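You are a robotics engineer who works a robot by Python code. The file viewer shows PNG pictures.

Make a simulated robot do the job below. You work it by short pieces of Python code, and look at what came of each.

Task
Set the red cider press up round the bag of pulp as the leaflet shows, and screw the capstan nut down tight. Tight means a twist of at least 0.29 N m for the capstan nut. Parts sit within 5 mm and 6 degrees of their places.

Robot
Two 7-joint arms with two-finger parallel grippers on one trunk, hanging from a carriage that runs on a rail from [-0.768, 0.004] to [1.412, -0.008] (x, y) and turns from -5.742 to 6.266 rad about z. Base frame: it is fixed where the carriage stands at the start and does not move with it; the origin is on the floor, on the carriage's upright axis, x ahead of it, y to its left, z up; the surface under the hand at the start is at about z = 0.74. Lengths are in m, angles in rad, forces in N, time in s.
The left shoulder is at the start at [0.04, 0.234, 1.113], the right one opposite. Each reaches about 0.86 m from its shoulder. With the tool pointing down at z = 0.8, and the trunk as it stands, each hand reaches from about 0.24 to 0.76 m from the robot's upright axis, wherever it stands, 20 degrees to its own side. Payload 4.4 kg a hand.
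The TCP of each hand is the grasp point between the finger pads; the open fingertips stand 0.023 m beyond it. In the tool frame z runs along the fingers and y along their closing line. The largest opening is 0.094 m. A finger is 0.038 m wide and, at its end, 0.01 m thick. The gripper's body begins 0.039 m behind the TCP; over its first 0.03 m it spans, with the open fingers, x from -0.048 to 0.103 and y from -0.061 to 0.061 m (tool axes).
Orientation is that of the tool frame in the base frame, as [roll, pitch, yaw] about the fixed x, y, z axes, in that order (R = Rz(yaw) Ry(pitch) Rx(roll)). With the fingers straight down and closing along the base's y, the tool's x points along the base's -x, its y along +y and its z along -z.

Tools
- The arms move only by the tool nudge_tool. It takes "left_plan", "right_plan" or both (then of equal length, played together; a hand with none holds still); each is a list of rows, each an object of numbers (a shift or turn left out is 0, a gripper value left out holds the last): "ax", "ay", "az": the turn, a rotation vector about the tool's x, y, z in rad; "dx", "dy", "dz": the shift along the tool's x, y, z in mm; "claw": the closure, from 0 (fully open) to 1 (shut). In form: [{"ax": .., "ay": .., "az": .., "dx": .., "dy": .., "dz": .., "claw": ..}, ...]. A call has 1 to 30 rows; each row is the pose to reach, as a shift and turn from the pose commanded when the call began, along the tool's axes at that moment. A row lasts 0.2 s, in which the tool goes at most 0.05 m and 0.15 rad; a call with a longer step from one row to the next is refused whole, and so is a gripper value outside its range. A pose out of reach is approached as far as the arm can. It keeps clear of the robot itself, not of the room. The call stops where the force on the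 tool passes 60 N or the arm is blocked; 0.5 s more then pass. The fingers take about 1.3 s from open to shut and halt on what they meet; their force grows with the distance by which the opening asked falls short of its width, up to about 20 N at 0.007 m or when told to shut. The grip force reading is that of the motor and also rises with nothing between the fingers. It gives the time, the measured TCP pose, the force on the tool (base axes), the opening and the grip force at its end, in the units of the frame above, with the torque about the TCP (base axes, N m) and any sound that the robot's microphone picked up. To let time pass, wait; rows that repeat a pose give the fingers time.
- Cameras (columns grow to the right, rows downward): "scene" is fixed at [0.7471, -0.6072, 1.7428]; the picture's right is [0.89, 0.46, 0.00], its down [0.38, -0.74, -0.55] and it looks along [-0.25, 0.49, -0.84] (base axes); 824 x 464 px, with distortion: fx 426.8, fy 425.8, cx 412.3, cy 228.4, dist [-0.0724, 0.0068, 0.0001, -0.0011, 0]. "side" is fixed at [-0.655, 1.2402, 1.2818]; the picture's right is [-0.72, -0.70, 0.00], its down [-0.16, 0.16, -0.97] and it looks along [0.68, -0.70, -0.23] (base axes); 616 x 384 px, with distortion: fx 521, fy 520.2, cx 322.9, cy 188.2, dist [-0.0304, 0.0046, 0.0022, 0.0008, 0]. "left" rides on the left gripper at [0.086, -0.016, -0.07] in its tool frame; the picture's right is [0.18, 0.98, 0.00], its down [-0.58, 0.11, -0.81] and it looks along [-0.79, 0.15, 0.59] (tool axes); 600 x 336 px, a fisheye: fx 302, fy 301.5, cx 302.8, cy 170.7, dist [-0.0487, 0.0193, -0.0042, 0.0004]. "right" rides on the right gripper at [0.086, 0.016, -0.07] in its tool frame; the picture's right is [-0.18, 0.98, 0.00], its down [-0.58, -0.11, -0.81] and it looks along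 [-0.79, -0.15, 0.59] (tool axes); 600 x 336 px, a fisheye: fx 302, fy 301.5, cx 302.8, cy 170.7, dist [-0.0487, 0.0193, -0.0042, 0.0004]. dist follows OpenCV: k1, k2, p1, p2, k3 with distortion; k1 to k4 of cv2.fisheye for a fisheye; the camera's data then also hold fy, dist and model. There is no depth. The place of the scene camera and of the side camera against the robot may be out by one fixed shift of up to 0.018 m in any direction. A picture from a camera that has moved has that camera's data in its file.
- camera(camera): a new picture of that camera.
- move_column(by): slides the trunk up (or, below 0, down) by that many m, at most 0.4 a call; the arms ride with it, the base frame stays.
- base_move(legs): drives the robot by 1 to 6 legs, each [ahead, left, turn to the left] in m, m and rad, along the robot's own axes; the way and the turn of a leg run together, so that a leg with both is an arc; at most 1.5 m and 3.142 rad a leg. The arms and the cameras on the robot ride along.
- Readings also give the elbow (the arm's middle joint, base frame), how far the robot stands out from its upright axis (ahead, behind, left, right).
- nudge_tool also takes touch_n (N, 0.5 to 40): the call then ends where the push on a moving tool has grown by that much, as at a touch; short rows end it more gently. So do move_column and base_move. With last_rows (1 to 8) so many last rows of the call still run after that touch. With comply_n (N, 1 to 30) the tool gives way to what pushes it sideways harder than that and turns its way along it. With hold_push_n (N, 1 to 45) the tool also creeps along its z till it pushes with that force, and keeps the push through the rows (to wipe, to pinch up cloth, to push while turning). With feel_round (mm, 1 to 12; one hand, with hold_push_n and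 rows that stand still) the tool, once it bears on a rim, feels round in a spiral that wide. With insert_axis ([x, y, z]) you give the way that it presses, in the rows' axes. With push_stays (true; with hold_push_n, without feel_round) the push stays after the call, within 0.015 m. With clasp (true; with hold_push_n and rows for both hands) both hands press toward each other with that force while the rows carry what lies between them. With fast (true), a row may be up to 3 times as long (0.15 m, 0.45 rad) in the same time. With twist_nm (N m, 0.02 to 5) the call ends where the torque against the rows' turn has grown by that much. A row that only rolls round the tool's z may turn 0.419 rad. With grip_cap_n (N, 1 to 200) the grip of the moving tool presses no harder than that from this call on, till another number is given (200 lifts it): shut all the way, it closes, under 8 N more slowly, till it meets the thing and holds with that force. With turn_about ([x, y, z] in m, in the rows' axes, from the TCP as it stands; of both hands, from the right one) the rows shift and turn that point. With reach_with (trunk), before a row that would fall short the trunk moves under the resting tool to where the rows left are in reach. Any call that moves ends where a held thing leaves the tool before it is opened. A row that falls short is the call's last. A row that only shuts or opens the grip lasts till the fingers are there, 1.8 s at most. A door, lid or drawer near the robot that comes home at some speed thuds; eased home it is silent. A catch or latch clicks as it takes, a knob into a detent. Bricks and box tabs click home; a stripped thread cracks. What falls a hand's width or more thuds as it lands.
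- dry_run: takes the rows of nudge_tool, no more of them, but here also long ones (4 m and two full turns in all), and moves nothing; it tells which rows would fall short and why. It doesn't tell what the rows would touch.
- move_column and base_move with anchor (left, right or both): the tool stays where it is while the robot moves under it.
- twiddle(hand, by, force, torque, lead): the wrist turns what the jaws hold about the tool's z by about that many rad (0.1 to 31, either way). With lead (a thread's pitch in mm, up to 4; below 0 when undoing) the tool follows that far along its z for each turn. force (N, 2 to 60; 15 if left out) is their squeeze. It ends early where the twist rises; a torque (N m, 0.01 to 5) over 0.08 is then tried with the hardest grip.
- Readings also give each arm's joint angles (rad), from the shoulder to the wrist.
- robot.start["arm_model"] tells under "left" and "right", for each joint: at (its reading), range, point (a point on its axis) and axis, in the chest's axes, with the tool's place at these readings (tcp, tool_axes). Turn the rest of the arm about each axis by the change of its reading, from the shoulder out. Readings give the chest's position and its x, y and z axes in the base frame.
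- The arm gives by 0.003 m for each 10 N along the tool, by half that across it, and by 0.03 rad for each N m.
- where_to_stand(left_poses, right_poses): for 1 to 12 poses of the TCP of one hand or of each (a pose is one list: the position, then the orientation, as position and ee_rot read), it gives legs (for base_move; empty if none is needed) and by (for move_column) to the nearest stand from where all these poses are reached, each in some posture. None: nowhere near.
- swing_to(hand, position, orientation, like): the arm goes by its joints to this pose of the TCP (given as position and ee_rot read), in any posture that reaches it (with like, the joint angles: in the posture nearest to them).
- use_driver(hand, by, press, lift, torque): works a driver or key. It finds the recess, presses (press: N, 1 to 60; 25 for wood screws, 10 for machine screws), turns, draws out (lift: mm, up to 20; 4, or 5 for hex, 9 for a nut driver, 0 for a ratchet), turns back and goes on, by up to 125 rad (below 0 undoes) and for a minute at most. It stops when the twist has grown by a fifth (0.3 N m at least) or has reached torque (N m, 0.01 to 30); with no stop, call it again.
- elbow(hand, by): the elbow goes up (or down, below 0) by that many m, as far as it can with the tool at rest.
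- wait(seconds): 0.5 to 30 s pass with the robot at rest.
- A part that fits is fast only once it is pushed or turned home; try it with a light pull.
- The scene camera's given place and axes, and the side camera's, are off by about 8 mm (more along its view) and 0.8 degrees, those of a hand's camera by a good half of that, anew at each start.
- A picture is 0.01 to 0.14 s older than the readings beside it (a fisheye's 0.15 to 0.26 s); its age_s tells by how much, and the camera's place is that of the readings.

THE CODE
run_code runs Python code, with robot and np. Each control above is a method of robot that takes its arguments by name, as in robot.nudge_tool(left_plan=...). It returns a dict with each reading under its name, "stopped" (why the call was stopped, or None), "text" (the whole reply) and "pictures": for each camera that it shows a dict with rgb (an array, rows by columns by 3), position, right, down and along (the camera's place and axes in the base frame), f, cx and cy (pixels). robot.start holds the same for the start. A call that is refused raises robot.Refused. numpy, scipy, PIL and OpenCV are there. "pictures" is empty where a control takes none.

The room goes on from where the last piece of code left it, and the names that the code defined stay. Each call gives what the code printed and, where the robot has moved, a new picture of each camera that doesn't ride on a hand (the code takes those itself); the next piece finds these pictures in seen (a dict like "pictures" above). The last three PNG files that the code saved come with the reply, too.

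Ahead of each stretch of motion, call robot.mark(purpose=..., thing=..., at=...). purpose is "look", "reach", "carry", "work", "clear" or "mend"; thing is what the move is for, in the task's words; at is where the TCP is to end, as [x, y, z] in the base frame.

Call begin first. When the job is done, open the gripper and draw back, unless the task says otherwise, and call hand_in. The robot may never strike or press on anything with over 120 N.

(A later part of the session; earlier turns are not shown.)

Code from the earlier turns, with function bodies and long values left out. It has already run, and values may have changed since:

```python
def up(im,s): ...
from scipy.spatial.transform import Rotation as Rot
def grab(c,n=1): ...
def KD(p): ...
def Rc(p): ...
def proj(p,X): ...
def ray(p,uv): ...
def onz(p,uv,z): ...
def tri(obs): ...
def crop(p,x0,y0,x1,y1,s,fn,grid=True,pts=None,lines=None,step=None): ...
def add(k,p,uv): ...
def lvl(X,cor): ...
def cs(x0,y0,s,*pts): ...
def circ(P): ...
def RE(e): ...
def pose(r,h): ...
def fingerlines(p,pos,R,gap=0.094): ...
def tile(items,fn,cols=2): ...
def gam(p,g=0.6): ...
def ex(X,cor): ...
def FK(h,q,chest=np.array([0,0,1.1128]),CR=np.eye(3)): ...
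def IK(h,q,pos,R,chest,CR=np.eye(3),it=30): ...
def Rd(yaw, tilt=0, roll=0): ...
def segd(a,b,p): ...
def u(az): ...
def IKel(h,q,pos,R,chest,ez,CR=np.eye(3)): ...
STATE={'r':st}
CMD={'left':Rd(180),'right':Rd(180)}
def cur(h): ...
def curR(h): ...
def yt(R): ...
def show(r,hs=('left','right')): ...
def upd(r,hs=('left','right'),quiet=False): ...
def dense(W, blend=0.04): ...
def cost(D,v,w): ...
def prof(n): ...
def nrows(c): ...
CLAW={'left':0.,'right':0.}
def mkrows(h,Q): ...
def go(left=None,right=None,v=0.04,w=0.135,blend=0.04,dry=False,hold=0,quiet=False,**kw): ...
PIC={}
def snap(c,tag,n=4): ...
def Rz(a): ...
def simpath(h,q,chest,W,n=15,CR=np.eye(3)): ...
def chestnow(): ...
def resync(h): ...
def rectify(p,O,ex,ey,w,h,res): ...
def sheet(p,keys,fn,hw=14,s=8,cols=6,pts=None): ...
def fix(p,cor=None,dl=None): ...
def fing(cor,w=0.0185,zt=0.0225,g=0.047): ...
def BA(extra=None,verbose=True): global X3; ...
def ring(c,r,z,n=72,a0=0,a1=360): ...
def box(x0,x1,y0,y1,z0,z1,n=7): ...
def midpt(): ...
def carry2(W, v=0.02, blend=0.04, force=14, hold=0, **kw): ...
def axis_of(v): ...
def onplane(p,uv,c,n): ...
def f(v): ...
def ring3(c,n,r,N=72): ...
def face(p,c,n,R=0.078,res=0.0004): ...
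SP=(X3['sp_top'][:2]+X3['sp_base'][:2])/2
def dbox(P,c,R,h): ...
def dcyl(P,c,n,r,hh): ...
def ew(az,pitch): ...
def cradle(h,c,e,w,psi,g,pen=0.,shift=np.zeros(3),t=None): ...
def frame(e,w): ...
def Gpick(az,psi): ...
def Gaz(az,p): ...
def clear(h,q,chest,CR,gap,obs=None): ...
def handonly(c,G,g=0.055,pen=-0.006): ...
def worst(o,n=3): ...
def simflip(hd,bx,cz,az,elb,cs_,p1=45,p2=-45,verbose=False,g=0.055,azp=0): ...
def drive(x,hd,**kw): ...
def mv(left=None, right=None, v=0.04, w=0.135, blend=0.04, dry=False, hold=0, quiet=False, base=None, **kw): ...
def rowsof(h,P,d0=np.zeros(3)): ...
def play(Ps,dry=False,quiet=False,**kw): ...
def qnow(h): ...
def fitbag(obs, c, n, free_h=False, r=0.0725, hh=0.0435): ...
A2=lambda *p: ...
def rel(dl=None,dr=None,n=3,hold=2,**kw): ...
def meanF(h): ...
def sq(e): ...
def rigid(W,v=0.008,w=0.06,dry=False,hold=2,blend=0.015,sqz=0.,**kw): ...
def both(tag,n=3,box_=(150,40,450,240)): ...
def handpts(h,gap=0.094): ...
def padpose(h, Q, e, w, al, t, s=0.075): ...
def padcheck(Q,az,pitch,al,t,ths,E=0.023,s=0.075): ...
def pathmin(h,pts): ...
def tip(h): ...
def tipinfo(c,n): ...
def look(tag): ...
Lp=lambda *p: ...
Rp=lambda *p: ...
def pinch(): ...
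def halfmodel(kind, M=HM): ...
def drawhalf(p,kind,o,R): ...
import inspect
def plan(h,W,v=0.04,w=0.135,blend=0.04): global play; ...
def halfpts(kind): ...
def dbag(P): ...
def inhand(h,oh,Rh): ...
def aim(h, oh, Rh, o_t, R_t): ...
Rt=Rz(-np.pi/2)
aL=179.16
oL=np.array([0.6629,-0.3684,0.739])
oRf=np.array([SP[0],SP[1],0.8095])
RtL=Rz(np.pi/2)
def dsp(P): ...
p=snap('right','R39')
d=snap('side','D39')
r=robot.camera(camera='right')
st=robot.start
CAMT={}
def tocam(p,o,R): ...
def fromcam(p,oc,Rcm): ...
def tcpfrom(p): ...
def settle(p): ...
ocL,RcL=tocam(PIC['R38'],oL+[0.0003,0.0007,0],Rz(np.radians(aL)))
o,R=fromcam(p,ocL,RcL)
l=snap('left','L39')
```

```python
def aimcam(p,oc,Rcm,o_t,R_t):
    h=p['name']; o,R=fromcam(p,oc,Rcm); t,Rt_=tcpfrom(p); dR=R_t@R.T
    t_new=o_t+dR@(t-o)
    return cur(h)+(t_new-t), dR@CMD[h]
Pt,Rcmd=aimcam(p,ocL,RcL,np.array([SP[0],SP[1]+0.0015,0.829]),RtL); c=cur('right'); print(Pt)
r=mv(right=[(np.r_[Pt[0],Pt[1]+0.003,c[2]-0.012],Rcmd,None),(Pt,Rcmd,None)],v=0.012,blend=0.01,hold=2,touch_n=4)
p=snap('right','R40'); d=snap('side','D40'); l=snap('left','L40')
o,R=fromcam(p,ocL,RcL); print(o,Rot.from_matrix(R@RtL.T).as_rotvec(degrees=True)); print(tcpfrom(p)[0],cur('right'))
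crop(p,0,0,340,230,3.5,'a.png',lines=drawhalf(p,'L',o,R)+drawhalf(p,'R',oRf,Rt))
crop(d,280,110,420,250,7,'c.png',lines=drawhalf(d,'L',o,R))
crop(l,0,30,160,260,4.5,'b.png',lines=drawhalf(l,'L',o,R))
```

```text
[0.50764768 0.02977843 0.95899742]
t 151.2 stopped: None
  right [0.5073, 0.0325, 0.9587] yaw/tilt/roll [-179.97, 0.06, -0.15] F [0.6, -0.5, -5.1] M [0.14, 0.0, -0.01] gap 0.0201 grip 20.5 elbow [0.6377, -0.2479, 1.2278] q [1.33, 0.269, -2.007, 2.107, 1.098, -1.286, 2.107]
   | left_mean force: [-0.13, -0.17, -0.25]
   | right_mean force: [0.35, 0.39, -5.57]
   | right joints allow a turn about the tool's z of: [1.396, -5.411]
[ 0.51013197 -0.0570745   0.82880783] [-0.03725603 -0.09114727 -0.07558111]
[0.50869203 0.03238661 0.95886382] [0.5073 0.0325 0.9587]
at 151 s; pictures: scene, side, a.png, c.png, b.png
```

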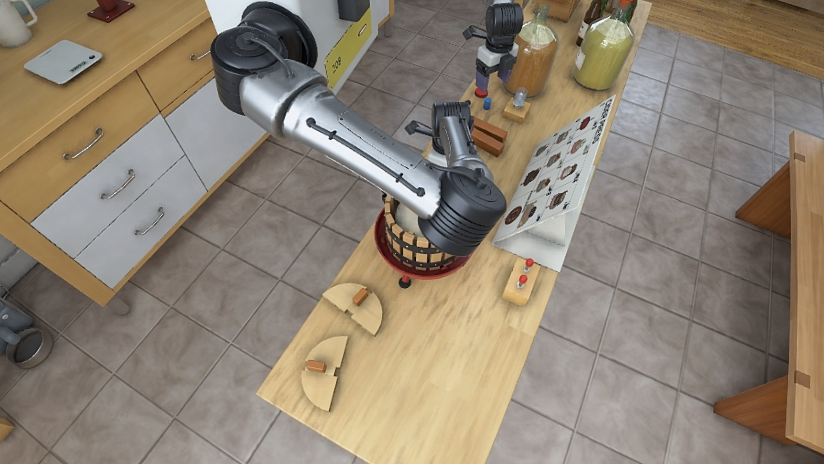

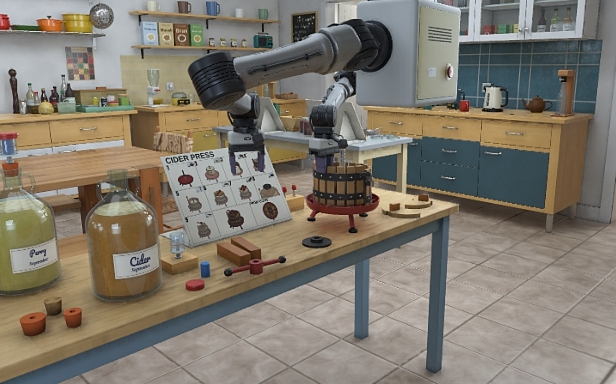

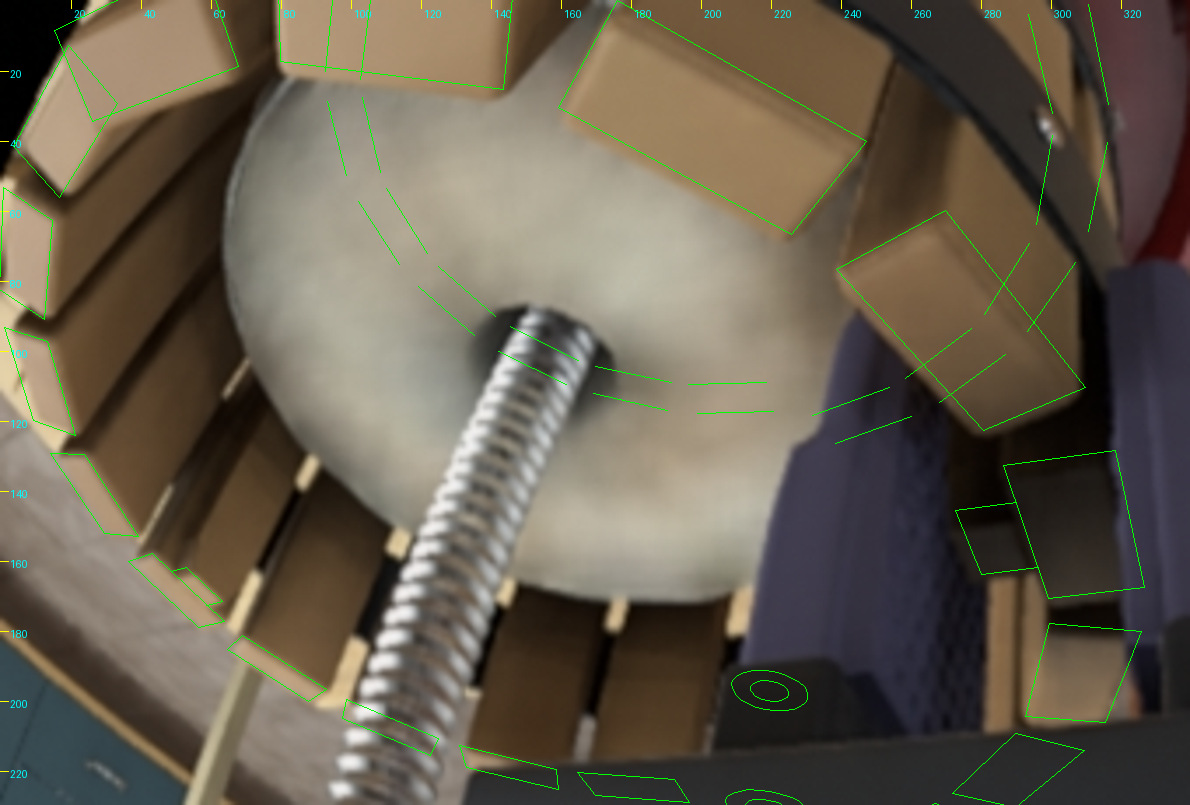

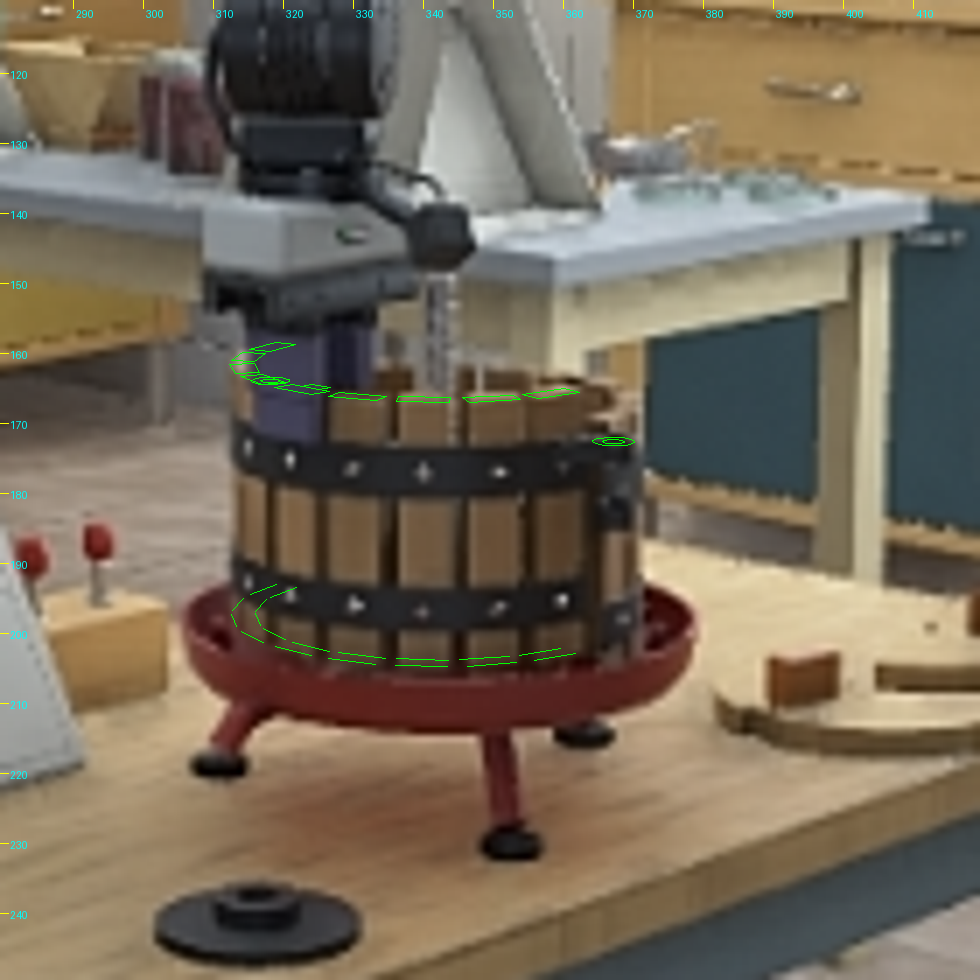

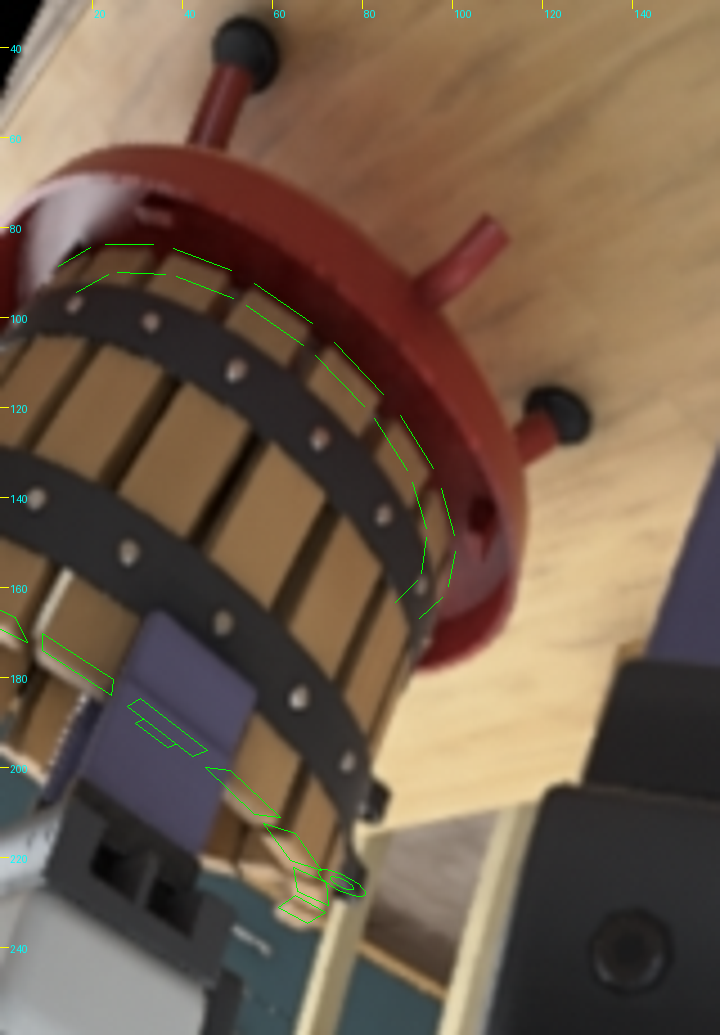

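```python
c=cur('right')
r=mv(right=[(c+[0.0005,-0.0048,-0.003],None,None),(c+[0.0005,-0.0048,-0.023],None,None)],v=0.004,blend=0.002,touch_n=4)
p=snap('right','R41'); d=snap('side','D41'); l=snap('left','L41')
o,R=fromcam(p,ocL,RcL); print(o,Rot.from_matrix(R@RtL.T).as_rotvec(degrees=True)); print(tcpfrom(p)[0],cur('right'))
crop(p,0,0,340,230,3.5,'a.png',lines=drawhalf(p,'L',o,R)+drawhalf(p,'R',oRf,Rt))
crop(d,280,110,420,250,7,'c.png',lines=drawhalf(d,'L',o,R))
crop(l,0,30,160,260,4.5,'b.png',lines=drawhalf(l,'L',o,R))
```

```text
t 152.9 stopped: stopped in row 6 (right hand): the force on the tool changed by as much as was asked; the commanded pose now lies on the row's line, as far along as the tool got
  right [0.5076, 0.0272, 0.9498] yaw/tilt/roll [179.62, 0.06, 0.15] F [0.1, 1.3, -5.6] M [0.28, 0.04, -0.04] gap 0.0202 grip 19.9 elbow [0.6383, -0.2556, 1.2188] q [1.314, 0.284, -2.016, 2.105, 1.072, -1.274, 2.105]
   | right joints allow a turn about the tool's z of: [1.571, -5.411]
   | stopped in row 6 (right hand): the force on the tool changed by as much as was asked; the commanded pose now lies on the row's line, as far along as the tool got
[ 0.51011564 -0.0621233   0.82064303] [ 0.33038176 -0.09781579 -0.42489302]
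[0.50920215 0.02650801 0.95127066] [0.5076 0.0272 0.9498]
at 153 s; pictures: scene, side, a.png, c.png, b.png
```

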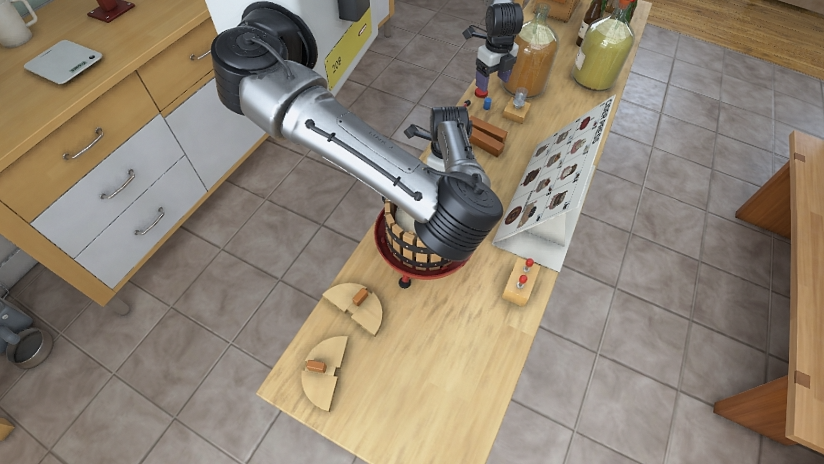

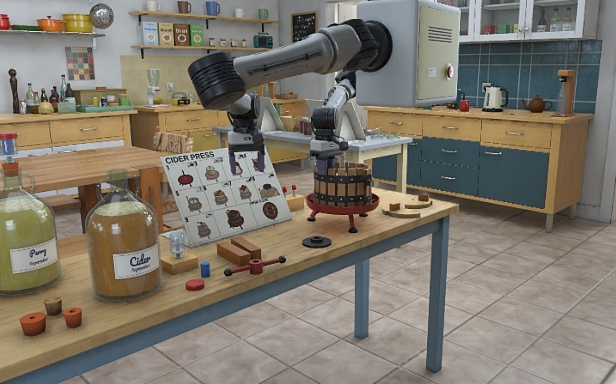

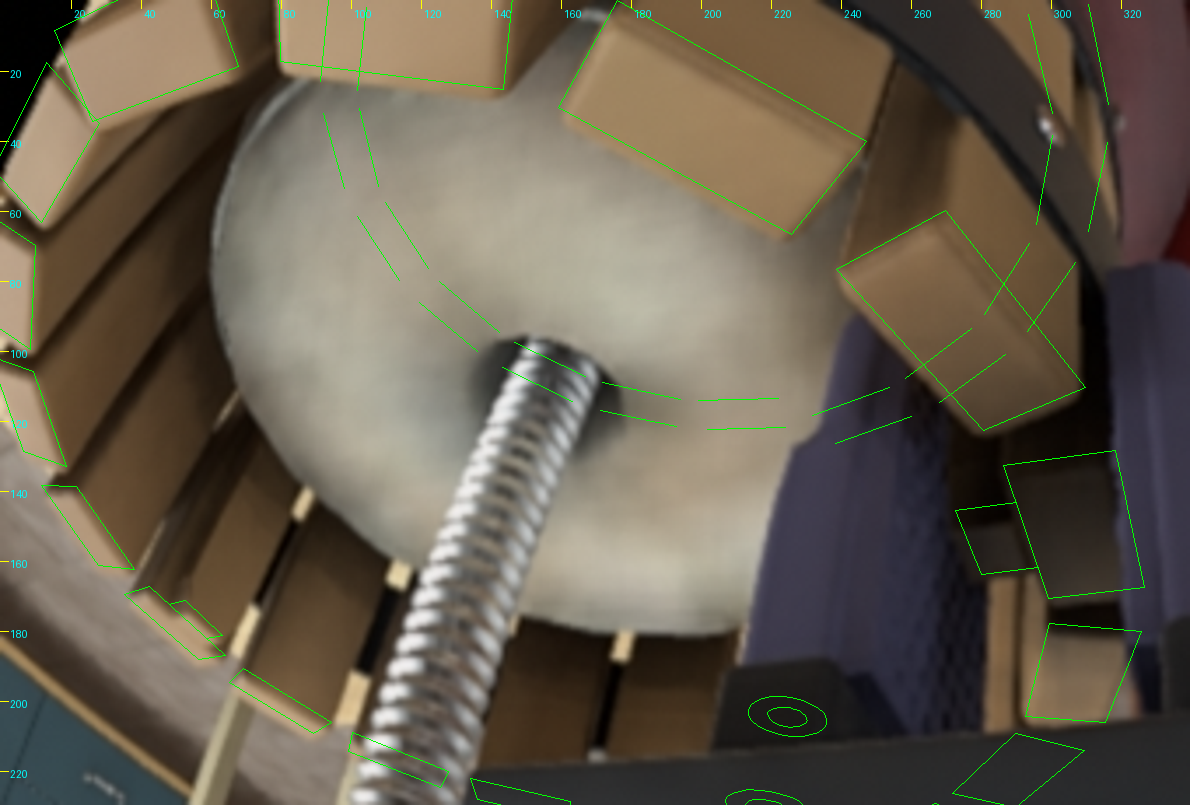

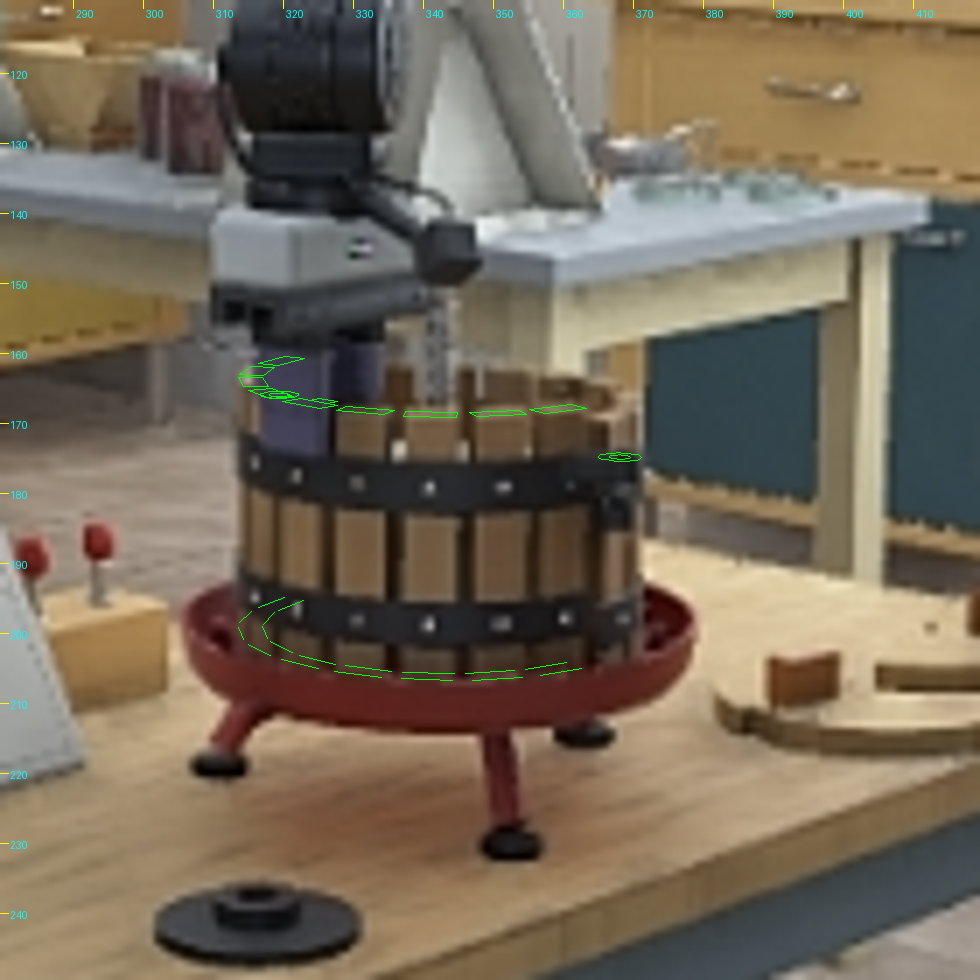

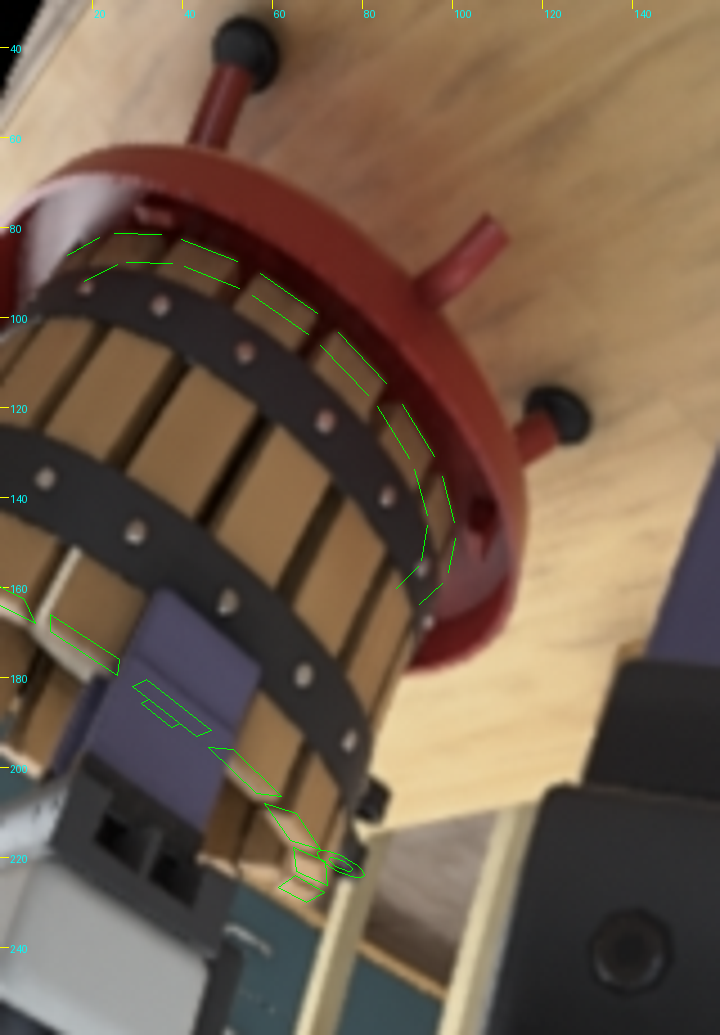

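```python
c=cur('right')
r=mv(right=[(c+[0.0005,0.001,-0.001],None,None),(c+[0.0005,0.001,-0.014],None,None)],v=0.003,blend=0.001,touch_n=5)
p=snap('right','R42'); d=snap('side','D42'); l=snap('left','L42')
o,R=fromcam(p,ocL,RcL); print(o,Rot.from_matrix(R@RtL.T).as_rotvec(degrees=True)); print(tcpfrom(p)[0],cur('right'))
crop(p,0,0,340,230,3.5,'a.png',lines=drawhalf(p,'L',o,R)+drawhalf(p,'R',oRf,Rt))
crop(d,280,110,420,250,7,'c.png',lines=drawhalf(d,'L',o,R))
crop(l,0,30,160,260,4.5,'b.png',lines=drawhalf(l,'L',o,R))
```

```text
t 154.9 stopped: stopped in row 7 (right hand): the force on the tool changed by as much as was asked; the commanded pose now lies on the row's line, as far along as the tool got
  right [0.5079, 0.0279, 0.9406] yaw/tilt/roll [179.74, 0.11, -0.09] F [0.0, 2.4, -3.6] M [0.26, 0.08, -0.04] gap 0.0202 grip 20.0 elbow [0.6346, -0.2523, 1.2117] q [1.293, 0.278, -2.025, 2.08, 1.058, -1.271, 2.096]
   | right joints allow a turn about the tool's z of: [1.571, -5.411]
   | stopped in row 7 (right hand): the force on the tool changed by as much as was asked; the commanded pose now lies on the row's line, as far along as the tool got
[ 0.50935568 -0.06242141  0.81051614] [ 0.02809976  0.08699638 -0.32279276]
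[0.50870569 0.02689507 0.94067783] [0.5079 0.0279 0.9406]
at 155 s; pictures: scene, side, a.png, c.png, b.png
```

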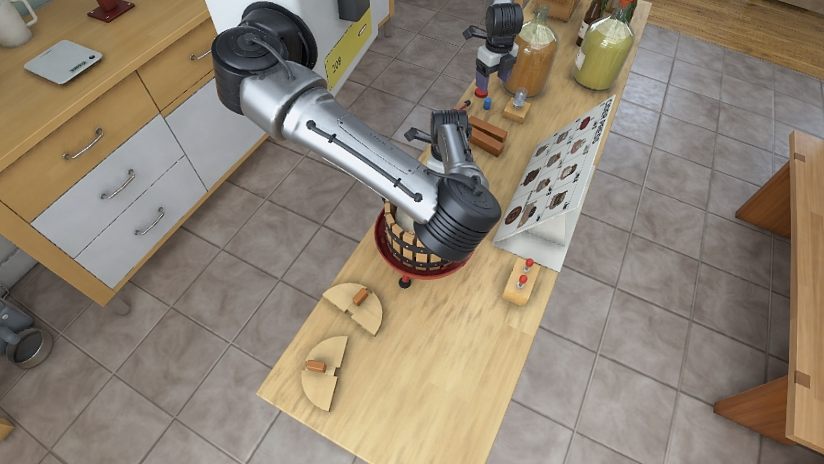

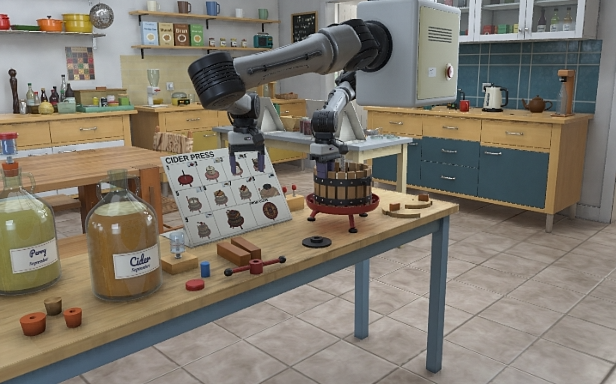

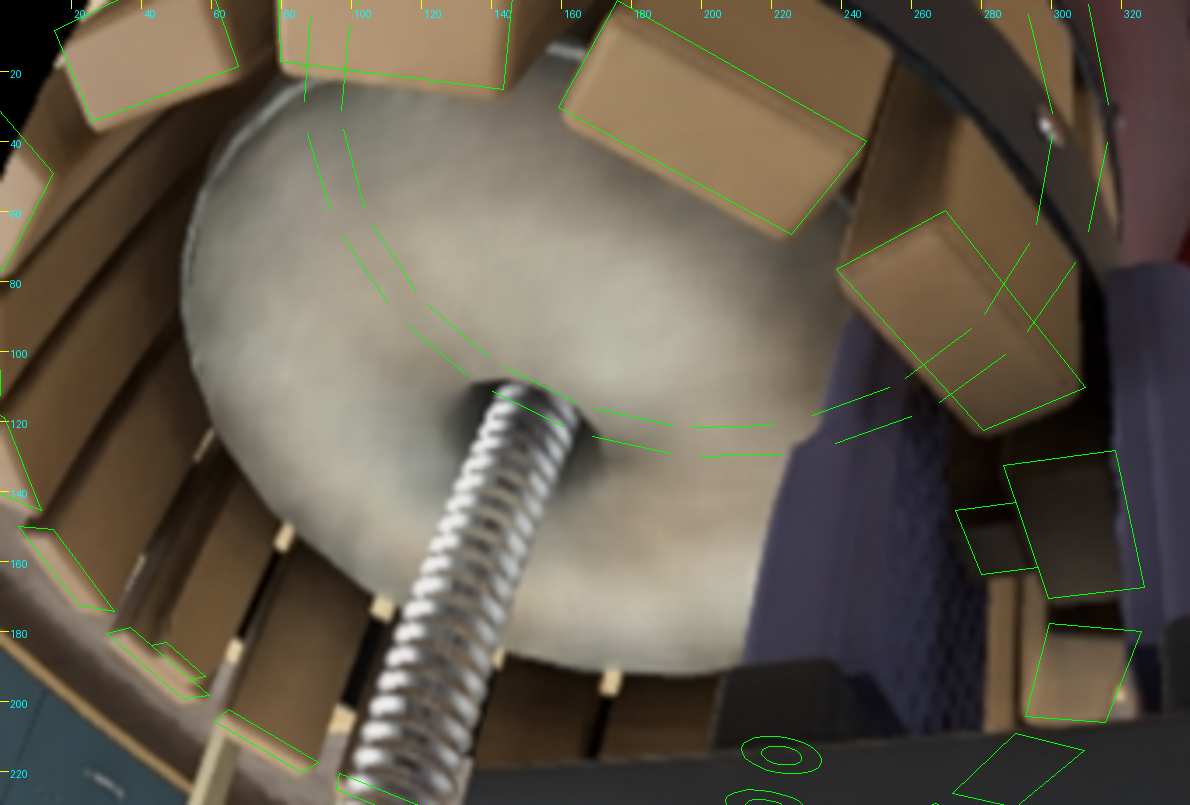

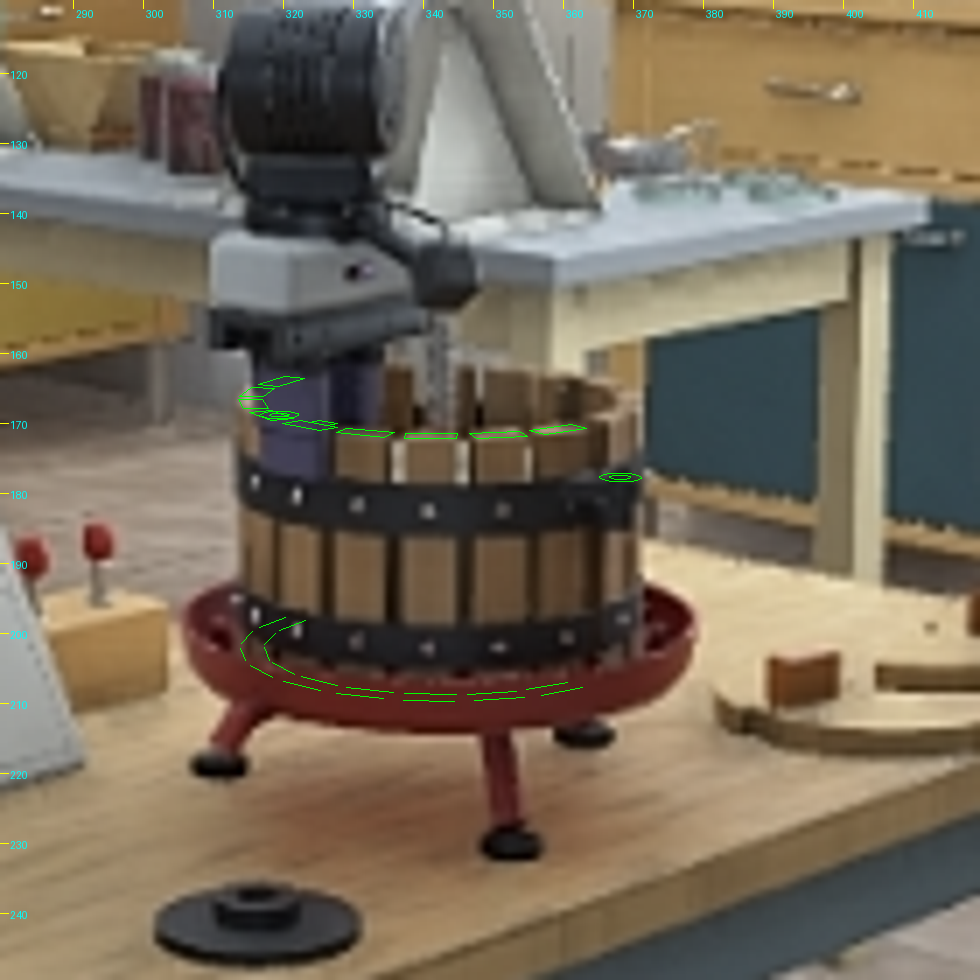

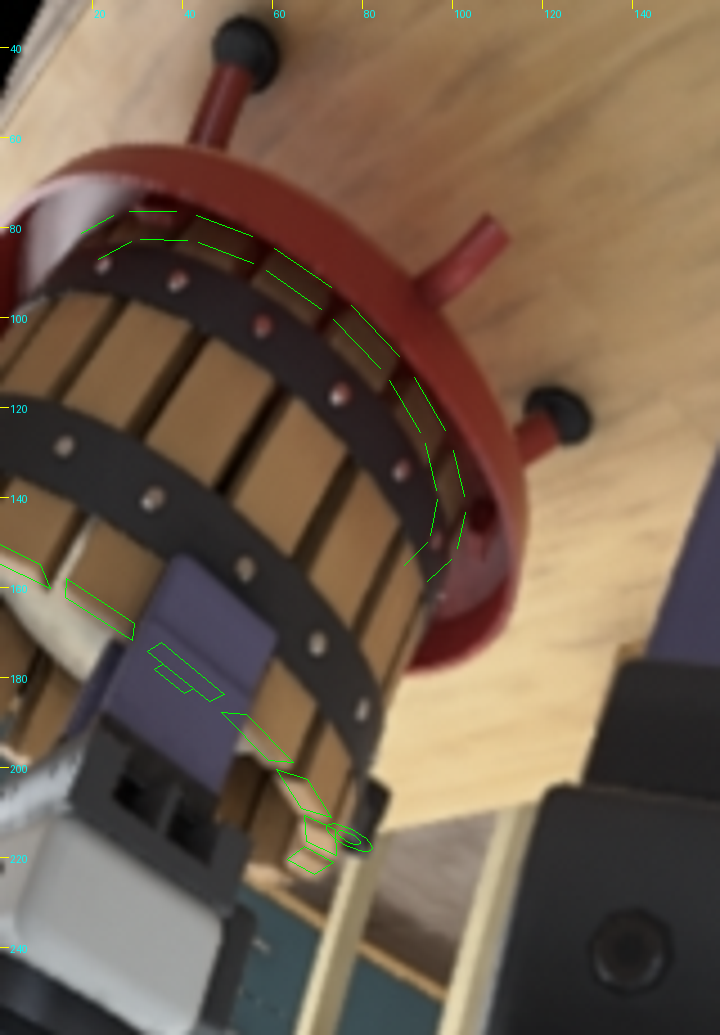

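```python
r=rel(dr=[0.0008,0.0005,-0.002],n=2,hold=2)
c=cur('right')
PIN1=np.array([0.7739,-0.0247,0.821]); PIN2=np.array([0.7745,-0.0746,0.821])
g1=PIN1+[0,-0.008,0.023-0.011]
CLAW_=CLAW['right']; CLAW['right']=0.58
W=[(c+[0,0,0.065],None,None),(np.array([0.68,-0.045,1.005]),Rd(-125),0.58),(g1+[0,-0.003,0.13],Rd(-90),None),(g1+[0,0,0.06],None,None)]
ch,CR=chestnow(); q=qnow('right')
for Pp,R,cl in plan('right',W+[(g1,None,None)],v=0.035,blend=0.03):
    q,e=IK('right',q,Pp,R,ch,CR)
    print(Pp.round(3),worst(clear('right',q,ch,CR,0.04),3),q.round(2))
mv(right=W+[(g1,None,None)],dry=True); CLAW['right']=CLAW_
```

```text
t 155.9 stopped: None
  right [0.5081, 0.0281, 0.9404] yaw/tilt/roll [179.74, -0.0, -0.21] F [-0.9, 2.0, -0.6] M [0.15, 0.15, -0.05] gap 0.0202 grip 20.2 elbow [0.6346, -0.2523, 1.2117] q [1.293, 0.278, -2.025, 2.079, 1.059, -1.271, 2.094]
   | left_mean force: [-0.11, -0.4, -0.07]
   | right_mean force: [-0.64, 1.88, -0.82]
   | right joints allow a turn about the tool's z of: [1.571, -5.411]
[0.508 0.028 0.952] [('rH-spindle', 0.022), ('rA-spindle', 0.064), ('rH-rim', 0.098)] [ 1.31  0.27 -2.01  2.1   1.08 -1.29  2.09]
[0.508 0.028 0.977] [('rH-spindle', 0.027), ('rA-spindle', 0.08), ('rH-rim', 0.123)] [ 1.36  0.28 -1.98  2.14  1.13 -1.31  2.1 ]
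[0.522 0.022 1.003] [('rH-spindle', 0.042), ('rA-spindle', 0.097), ('rH-rim', 0.149)] [ 1.42  0.31 -1.96  2.17  1.2  -1.31  1.99]
[0.545 0.012 1.005] [('rH-spindle', 0.036), ('rA-spindle', 0.097), ('rH-rim', 0.151)] [ 1.46  0.35 -1.97  2.14  1.23 -1.27  1.79]
[0.568 0.002 1.005] [('rH-spindle', 0.049), ('rA-spindle', 0.099), ('rH-rim', 0.151)] [ 1.49  0.39 -1.99  2.1   1.26 -1.24  1.59]
[ 0.592 -0.007  1.005] [('rH-spindle', 0.061), ('rA-spindle', 0.105), ('rH-rim', 0.151)] [ 1.51  0.42 -2.01  2.06  1.29 -1.2   1.38]
[ 0.615 -0.017  1.005] [('rH-spindle', 0.063), ('rA-spindle', 0.116), ('rH-leaflet', 0.15)] [ 1.53  0.45 -2.02  2.02  1.32 -1.17  1.17]
[ 0.638 -0.027  1.005] [('rH-spindle', 0.07), ('rA-spindle', 0.129), ('rH-leaflet', 0.134)] [ 1.55  0.47 -2.03  1.97  1.36 -1.15  0.96]
[ 0.661 -0.037  1.005] [('rH-spindle', 0.09), ('rH-leaflet', 0.119), ('rA-spindle', 0.144)] [ 1.56  0.49 -2.04  1.91  1.39 -1.13  0.75]
[ 0.683 -0.042  1.001] [('rH-leaflet', 0.105), ('rH-spindle', 0.109), ('rA-leaflet', 0.147)] [ 1.56  0.5  -2.05  1.85  1.42 -1.11  0.55]
[ 0.703 -0.043  0.995] [('rH-leaflet', 0.089), ('rH-spindle', 0.123), ('rA-leaflet', 0.129)] [ 1.55  0.48 -2.05  1.77  1.45 -1.1   0.35]
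[ 0.723 -0.041  0.986] [('rH-leaflet', 0.073), ('rA-leaflet', 0.11), ('rH-spindle', 0.14)] [ 1.54  0.46 -2.05  1.68  1.48 -1.08  0.16]
[ 0.742 -0.039  0.977] [('rH-leaflet', 0.055), ('rA-leaflet', 0.092), ('rH-rim', 0.142)] [ 1.52  0.44 -2.05  1.59  1.51 -1.07 -0.03]
[ 0.762 -0.037  0.965] [('rH-leaflet', 0.037), ('rA-leaflet', 0.073), ('rH-rim', 0.144)] [ 1.49  0.41 -2.04  1.49  1.53 -1.06 -0.23]
[ 0.774 -0.035  0.935] [('rH-leaflet', 0.02), ('rA-leaflet', 0.05), ('rH-rim', 0.133)] [ 1.44  0.37 -2.05  1.39  1.53 -1.03 -0.36]
[ 0.774 -0.033  0.902] [('rH-leaflet', 0.017), ('rA-leaflet', 0.039), ('rH-rim', 0.115)] [ 1.38  0.34 -2.06  1.31  1.52 -0.99 -0.39]
[ 0.774 -0.033  0.869] [('rH-leaflet', 0.017), ('rA-leaflet', 0.031), ('rH-rim', 0.105)] [ 1.31  0.3  -2.07  1.23  1.51 -0.95 -0.42]
[ 0.774 -0.033  0.845] [('rH-leaflet', 0.016), ('rA-leaflet', 0.028), ('rH-table', 0.083)] [ 1.27  0.28 -2.07  1.15  1.51 -0.93 -0.45]
[ 0.774 -0.033  0.833] [('rH-leaflet', 0.016), ('rA-leaflet', 0.024), ('rH-table', 0.071)] [ 1.24  0.26 -2.07  1.11  1.51 -0.92 -0.47]
18 rows: every row is in reach
at 156 s; pictures: scene, side
```

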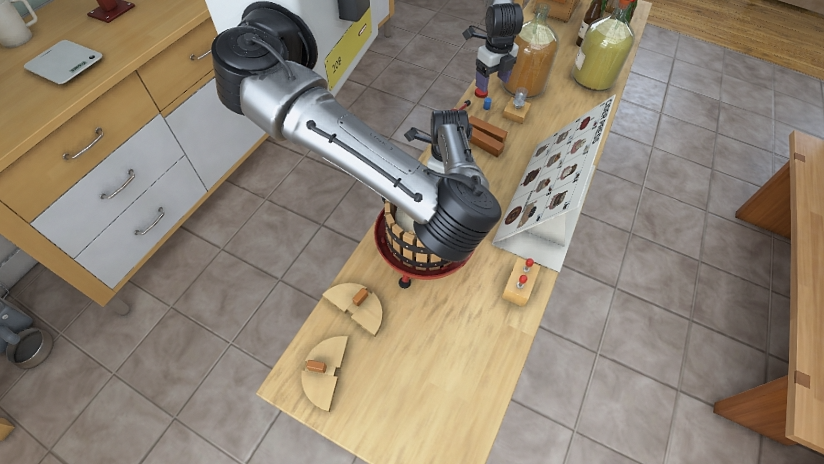

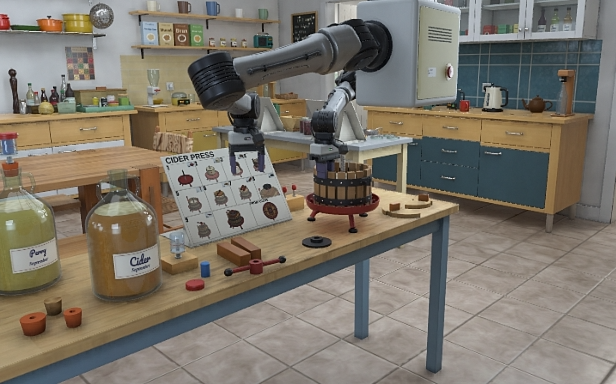

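```python
robot.mark(purpose="clear",thing="second basket half",at=[0.508,0.028,1.005])
r=mv(right=[(cur('right'),None,0.58)],hold=2,quiet=True)
print(r['right_finger_gap'],r['right_ft_force'])
p=snap('right','R43'); settle(p)
c=cur('right')
robot.mark(purpose="reach",thing="first pin",at=[float(x) for x in g1])
fixR=lambda h,R: R@curR(h).T@CMD[h]
W=[(c+[0,0,0.065],None,None),(np.array([0.68,-0.05,1.005]),Rd(-125),0.58),(g1+[0,-0.012,0.13],Rd(-90),None),(g1+[0,-0.008,0.07],None,None)]
r=mv(right=W,v=0.035,blend=0.03,hold=2)
p=snap('right','R44'); s=snap('scene','S44'); d=snap('side','D44'); l=snap('left','L44'); print(settle(p))
def pinlines(p,c,r=0.009): 
    f=fix(p); return [proj(f,ring(c[:2],r,c[2],25)),proj(f,np.array([c+[0,0,0.011],c-[0,0,0.032]]))]
crop(p,150,0,450,200,4,'a.png',lines=pinlines(p,PIN1)+pinlines(p,PIN2))
oLf=np.array([SP[0],SP[1],0.8095])
crop(s,350,160,510,310,7,'b.png',lines=drawhalf(s,'L',oLf,RtL)+drawhalf(s,'R',oRf,Rt))
crop(d,280,110,420,250,7,'c.png',lines=drawhalf(d,'L',oLf,RtL))
```

```text
0.0395 [0.2, -0.4, -1.1]
t 161.4 stopped: None
  right [0.7742, -0.0445, 0.898] yaw/tilt/roll [-90.7, 0.11, 0.03] F [0.4, -0.4, -0.1] M [0.02, 0.01, 0.01] gap 0.0395 grip 0.0 elbow [0.6405, -0.2835, 1.2365] q [1.365, 0.367, -2.047, 1.323, 1.503, -0.995, -0.389]
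   | left_mean force: [-0.11, -0.18, -0.27]
   | right_mean force: [0.1, 0.45, -0.79]
   | right joints allow a turn about the tool's z of: [3.316, -2.618]
[ 0.77481855 -0.04488984  0.89822546]
at 161 s; pictures: scene, side, a.png, b.png, c.png
```

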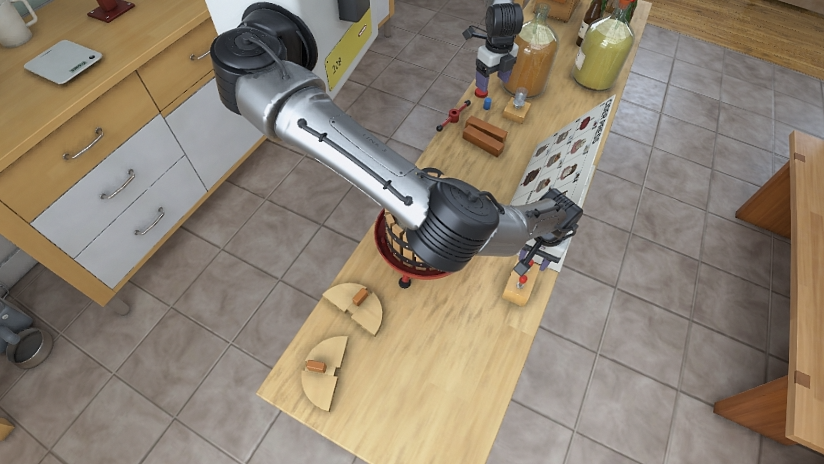

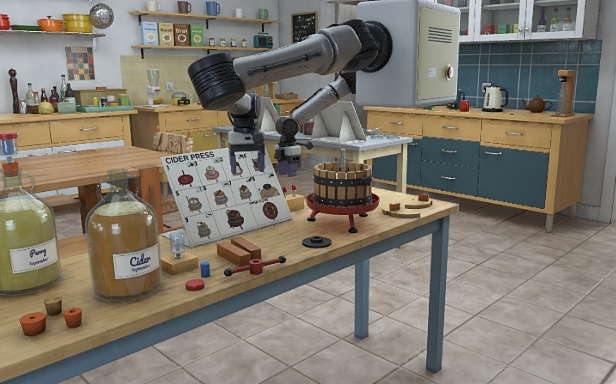

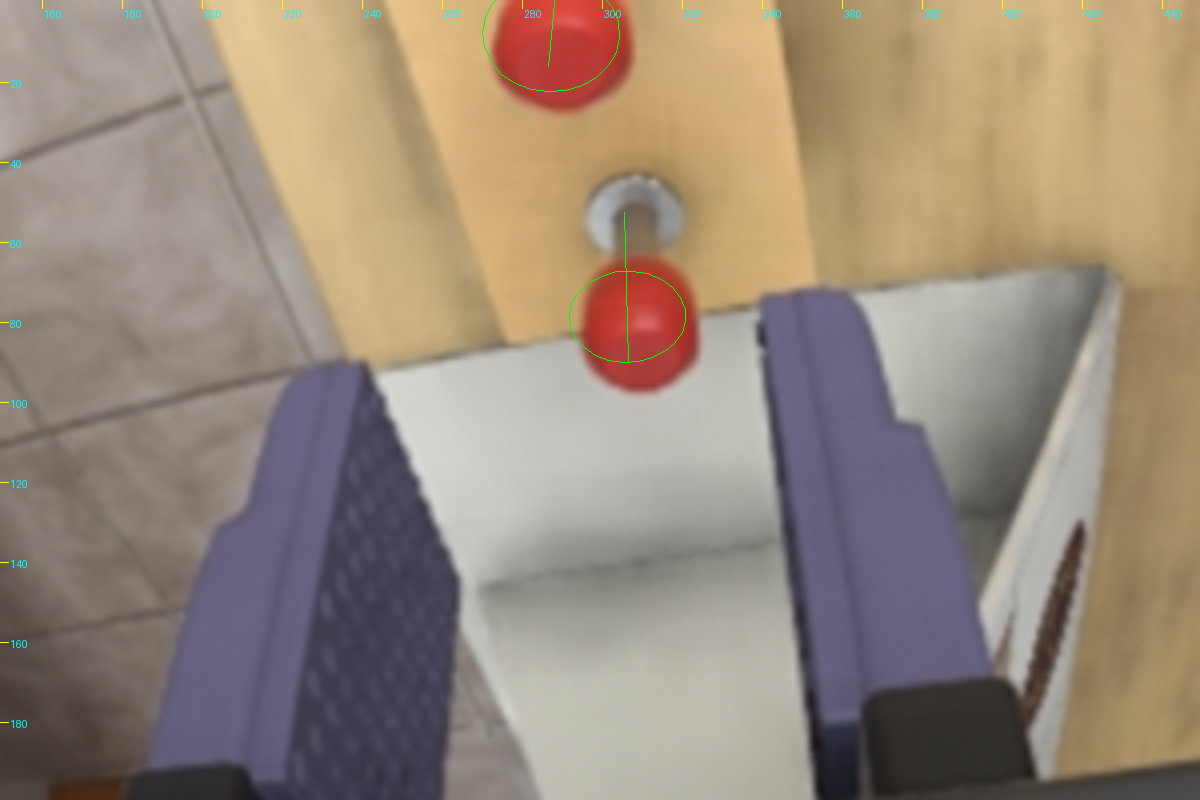

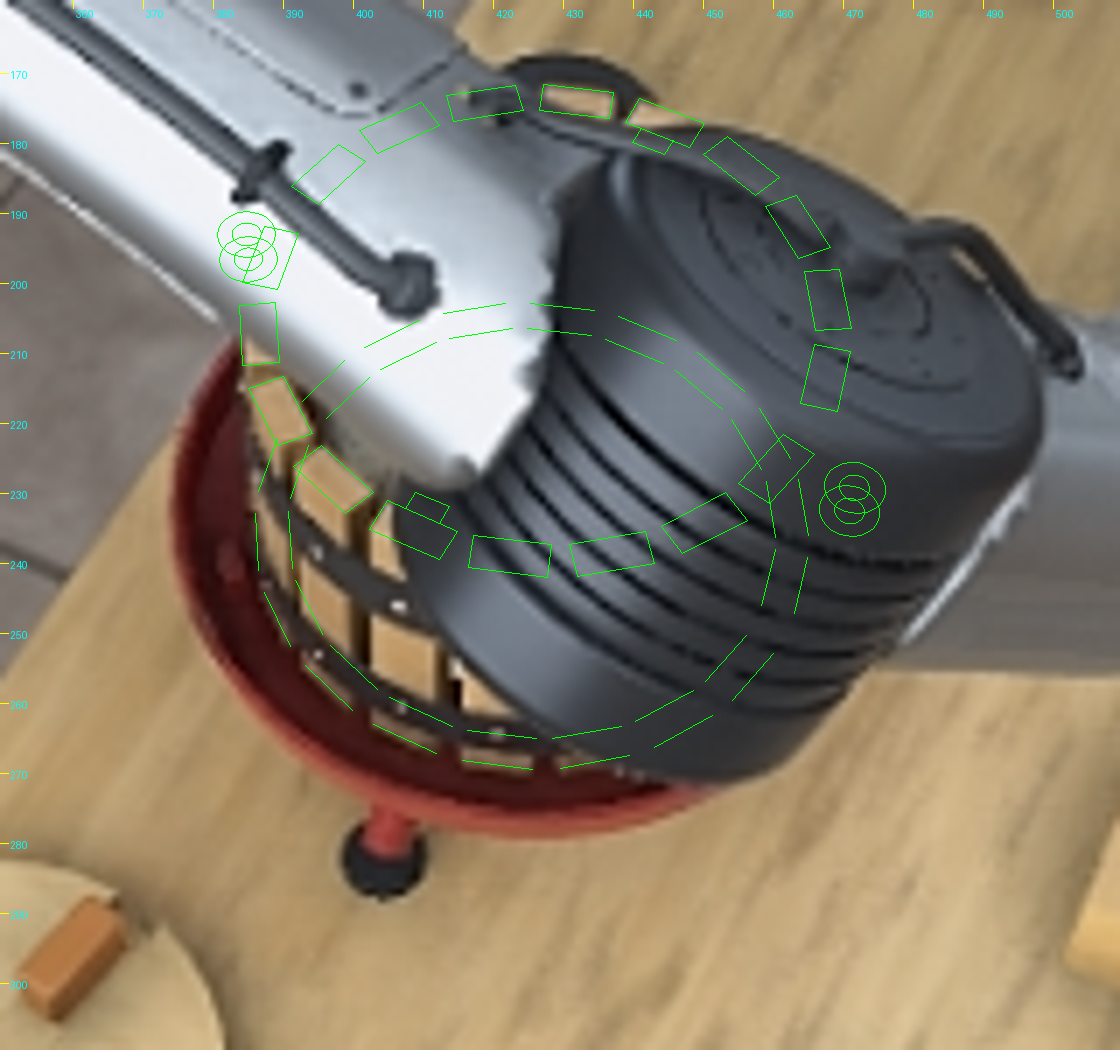

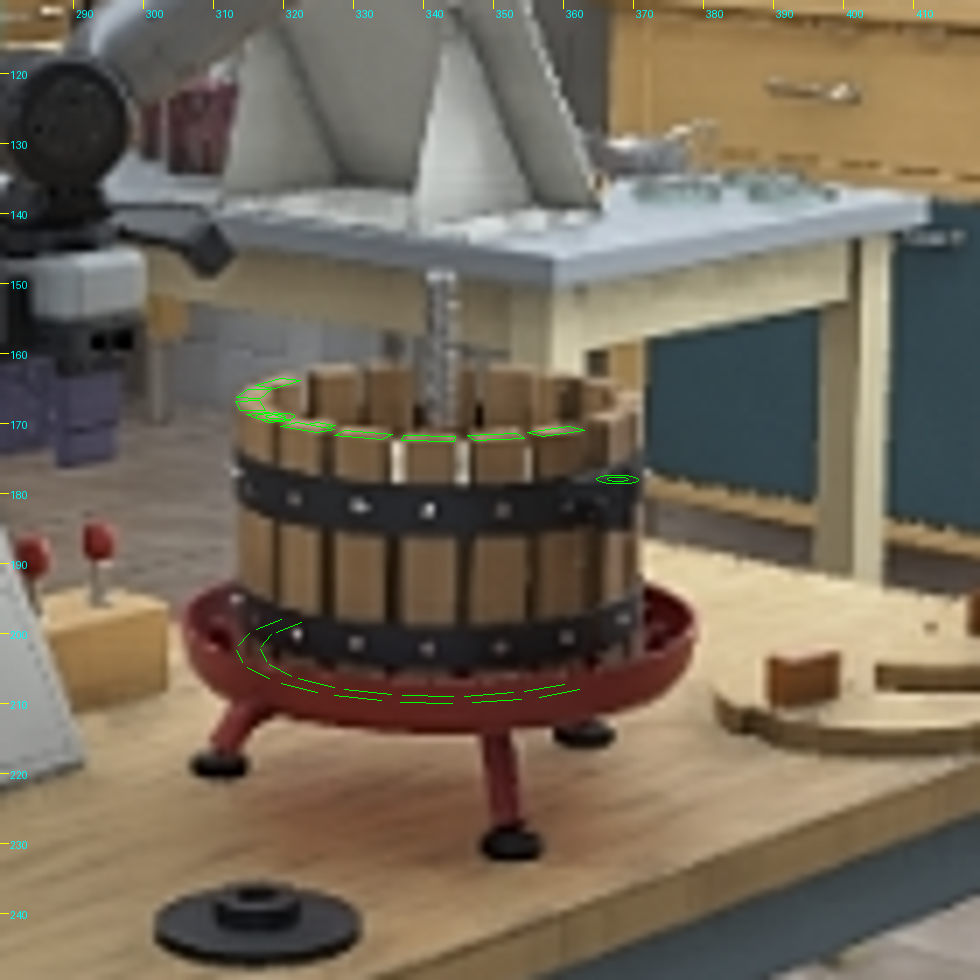

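```python
g1=np.array([0.7718,-0.0318,0.8335])
r=mv(right=[(g1+[0,0,0.025],fixR('right',Rd(-90)),0.6),(g1,None,0.62)],v=0.02,blend=0.015,hold=2)
p=snap('right','R45'); print(settle(p))
PIN1=np.array([0.7722,-0.0238,0.821])
crop(p,150,30,450,230,4,'a.png',lines=pinlines(p,PIN1),pts=proj(fix(p),np.array([tcpfrom(p)[0]+tcpfrom(p)[1]@[-0.008,0,0.0125]])))
```

```text
t 163.1 stopped: None
  right [0.7706, -0.029, 0.8369] yaw/tilt/roll [-89.9, 0.23, -0.21] F [0.8, -0.7, 0.1] M [0.0, -0.02, -0.01] gap 0.0364 grip 0.1 elbow [0.6289, -0.252, 1.1948] q [1.241, 0.274, -2.051, 1.143, 1.482, -0.925, -0.447]
   | left_mean force: [0.2, -0.27, -0.29]
   | right_mean force: [0.17, -0.14, 0.17]
   | right joints allow a turn about the tool's z of: [3.491, -2.443]
[ 0.77101427 -0.03019795  0.83659254]
at 163 s; pictures: scene, side, a.png
```

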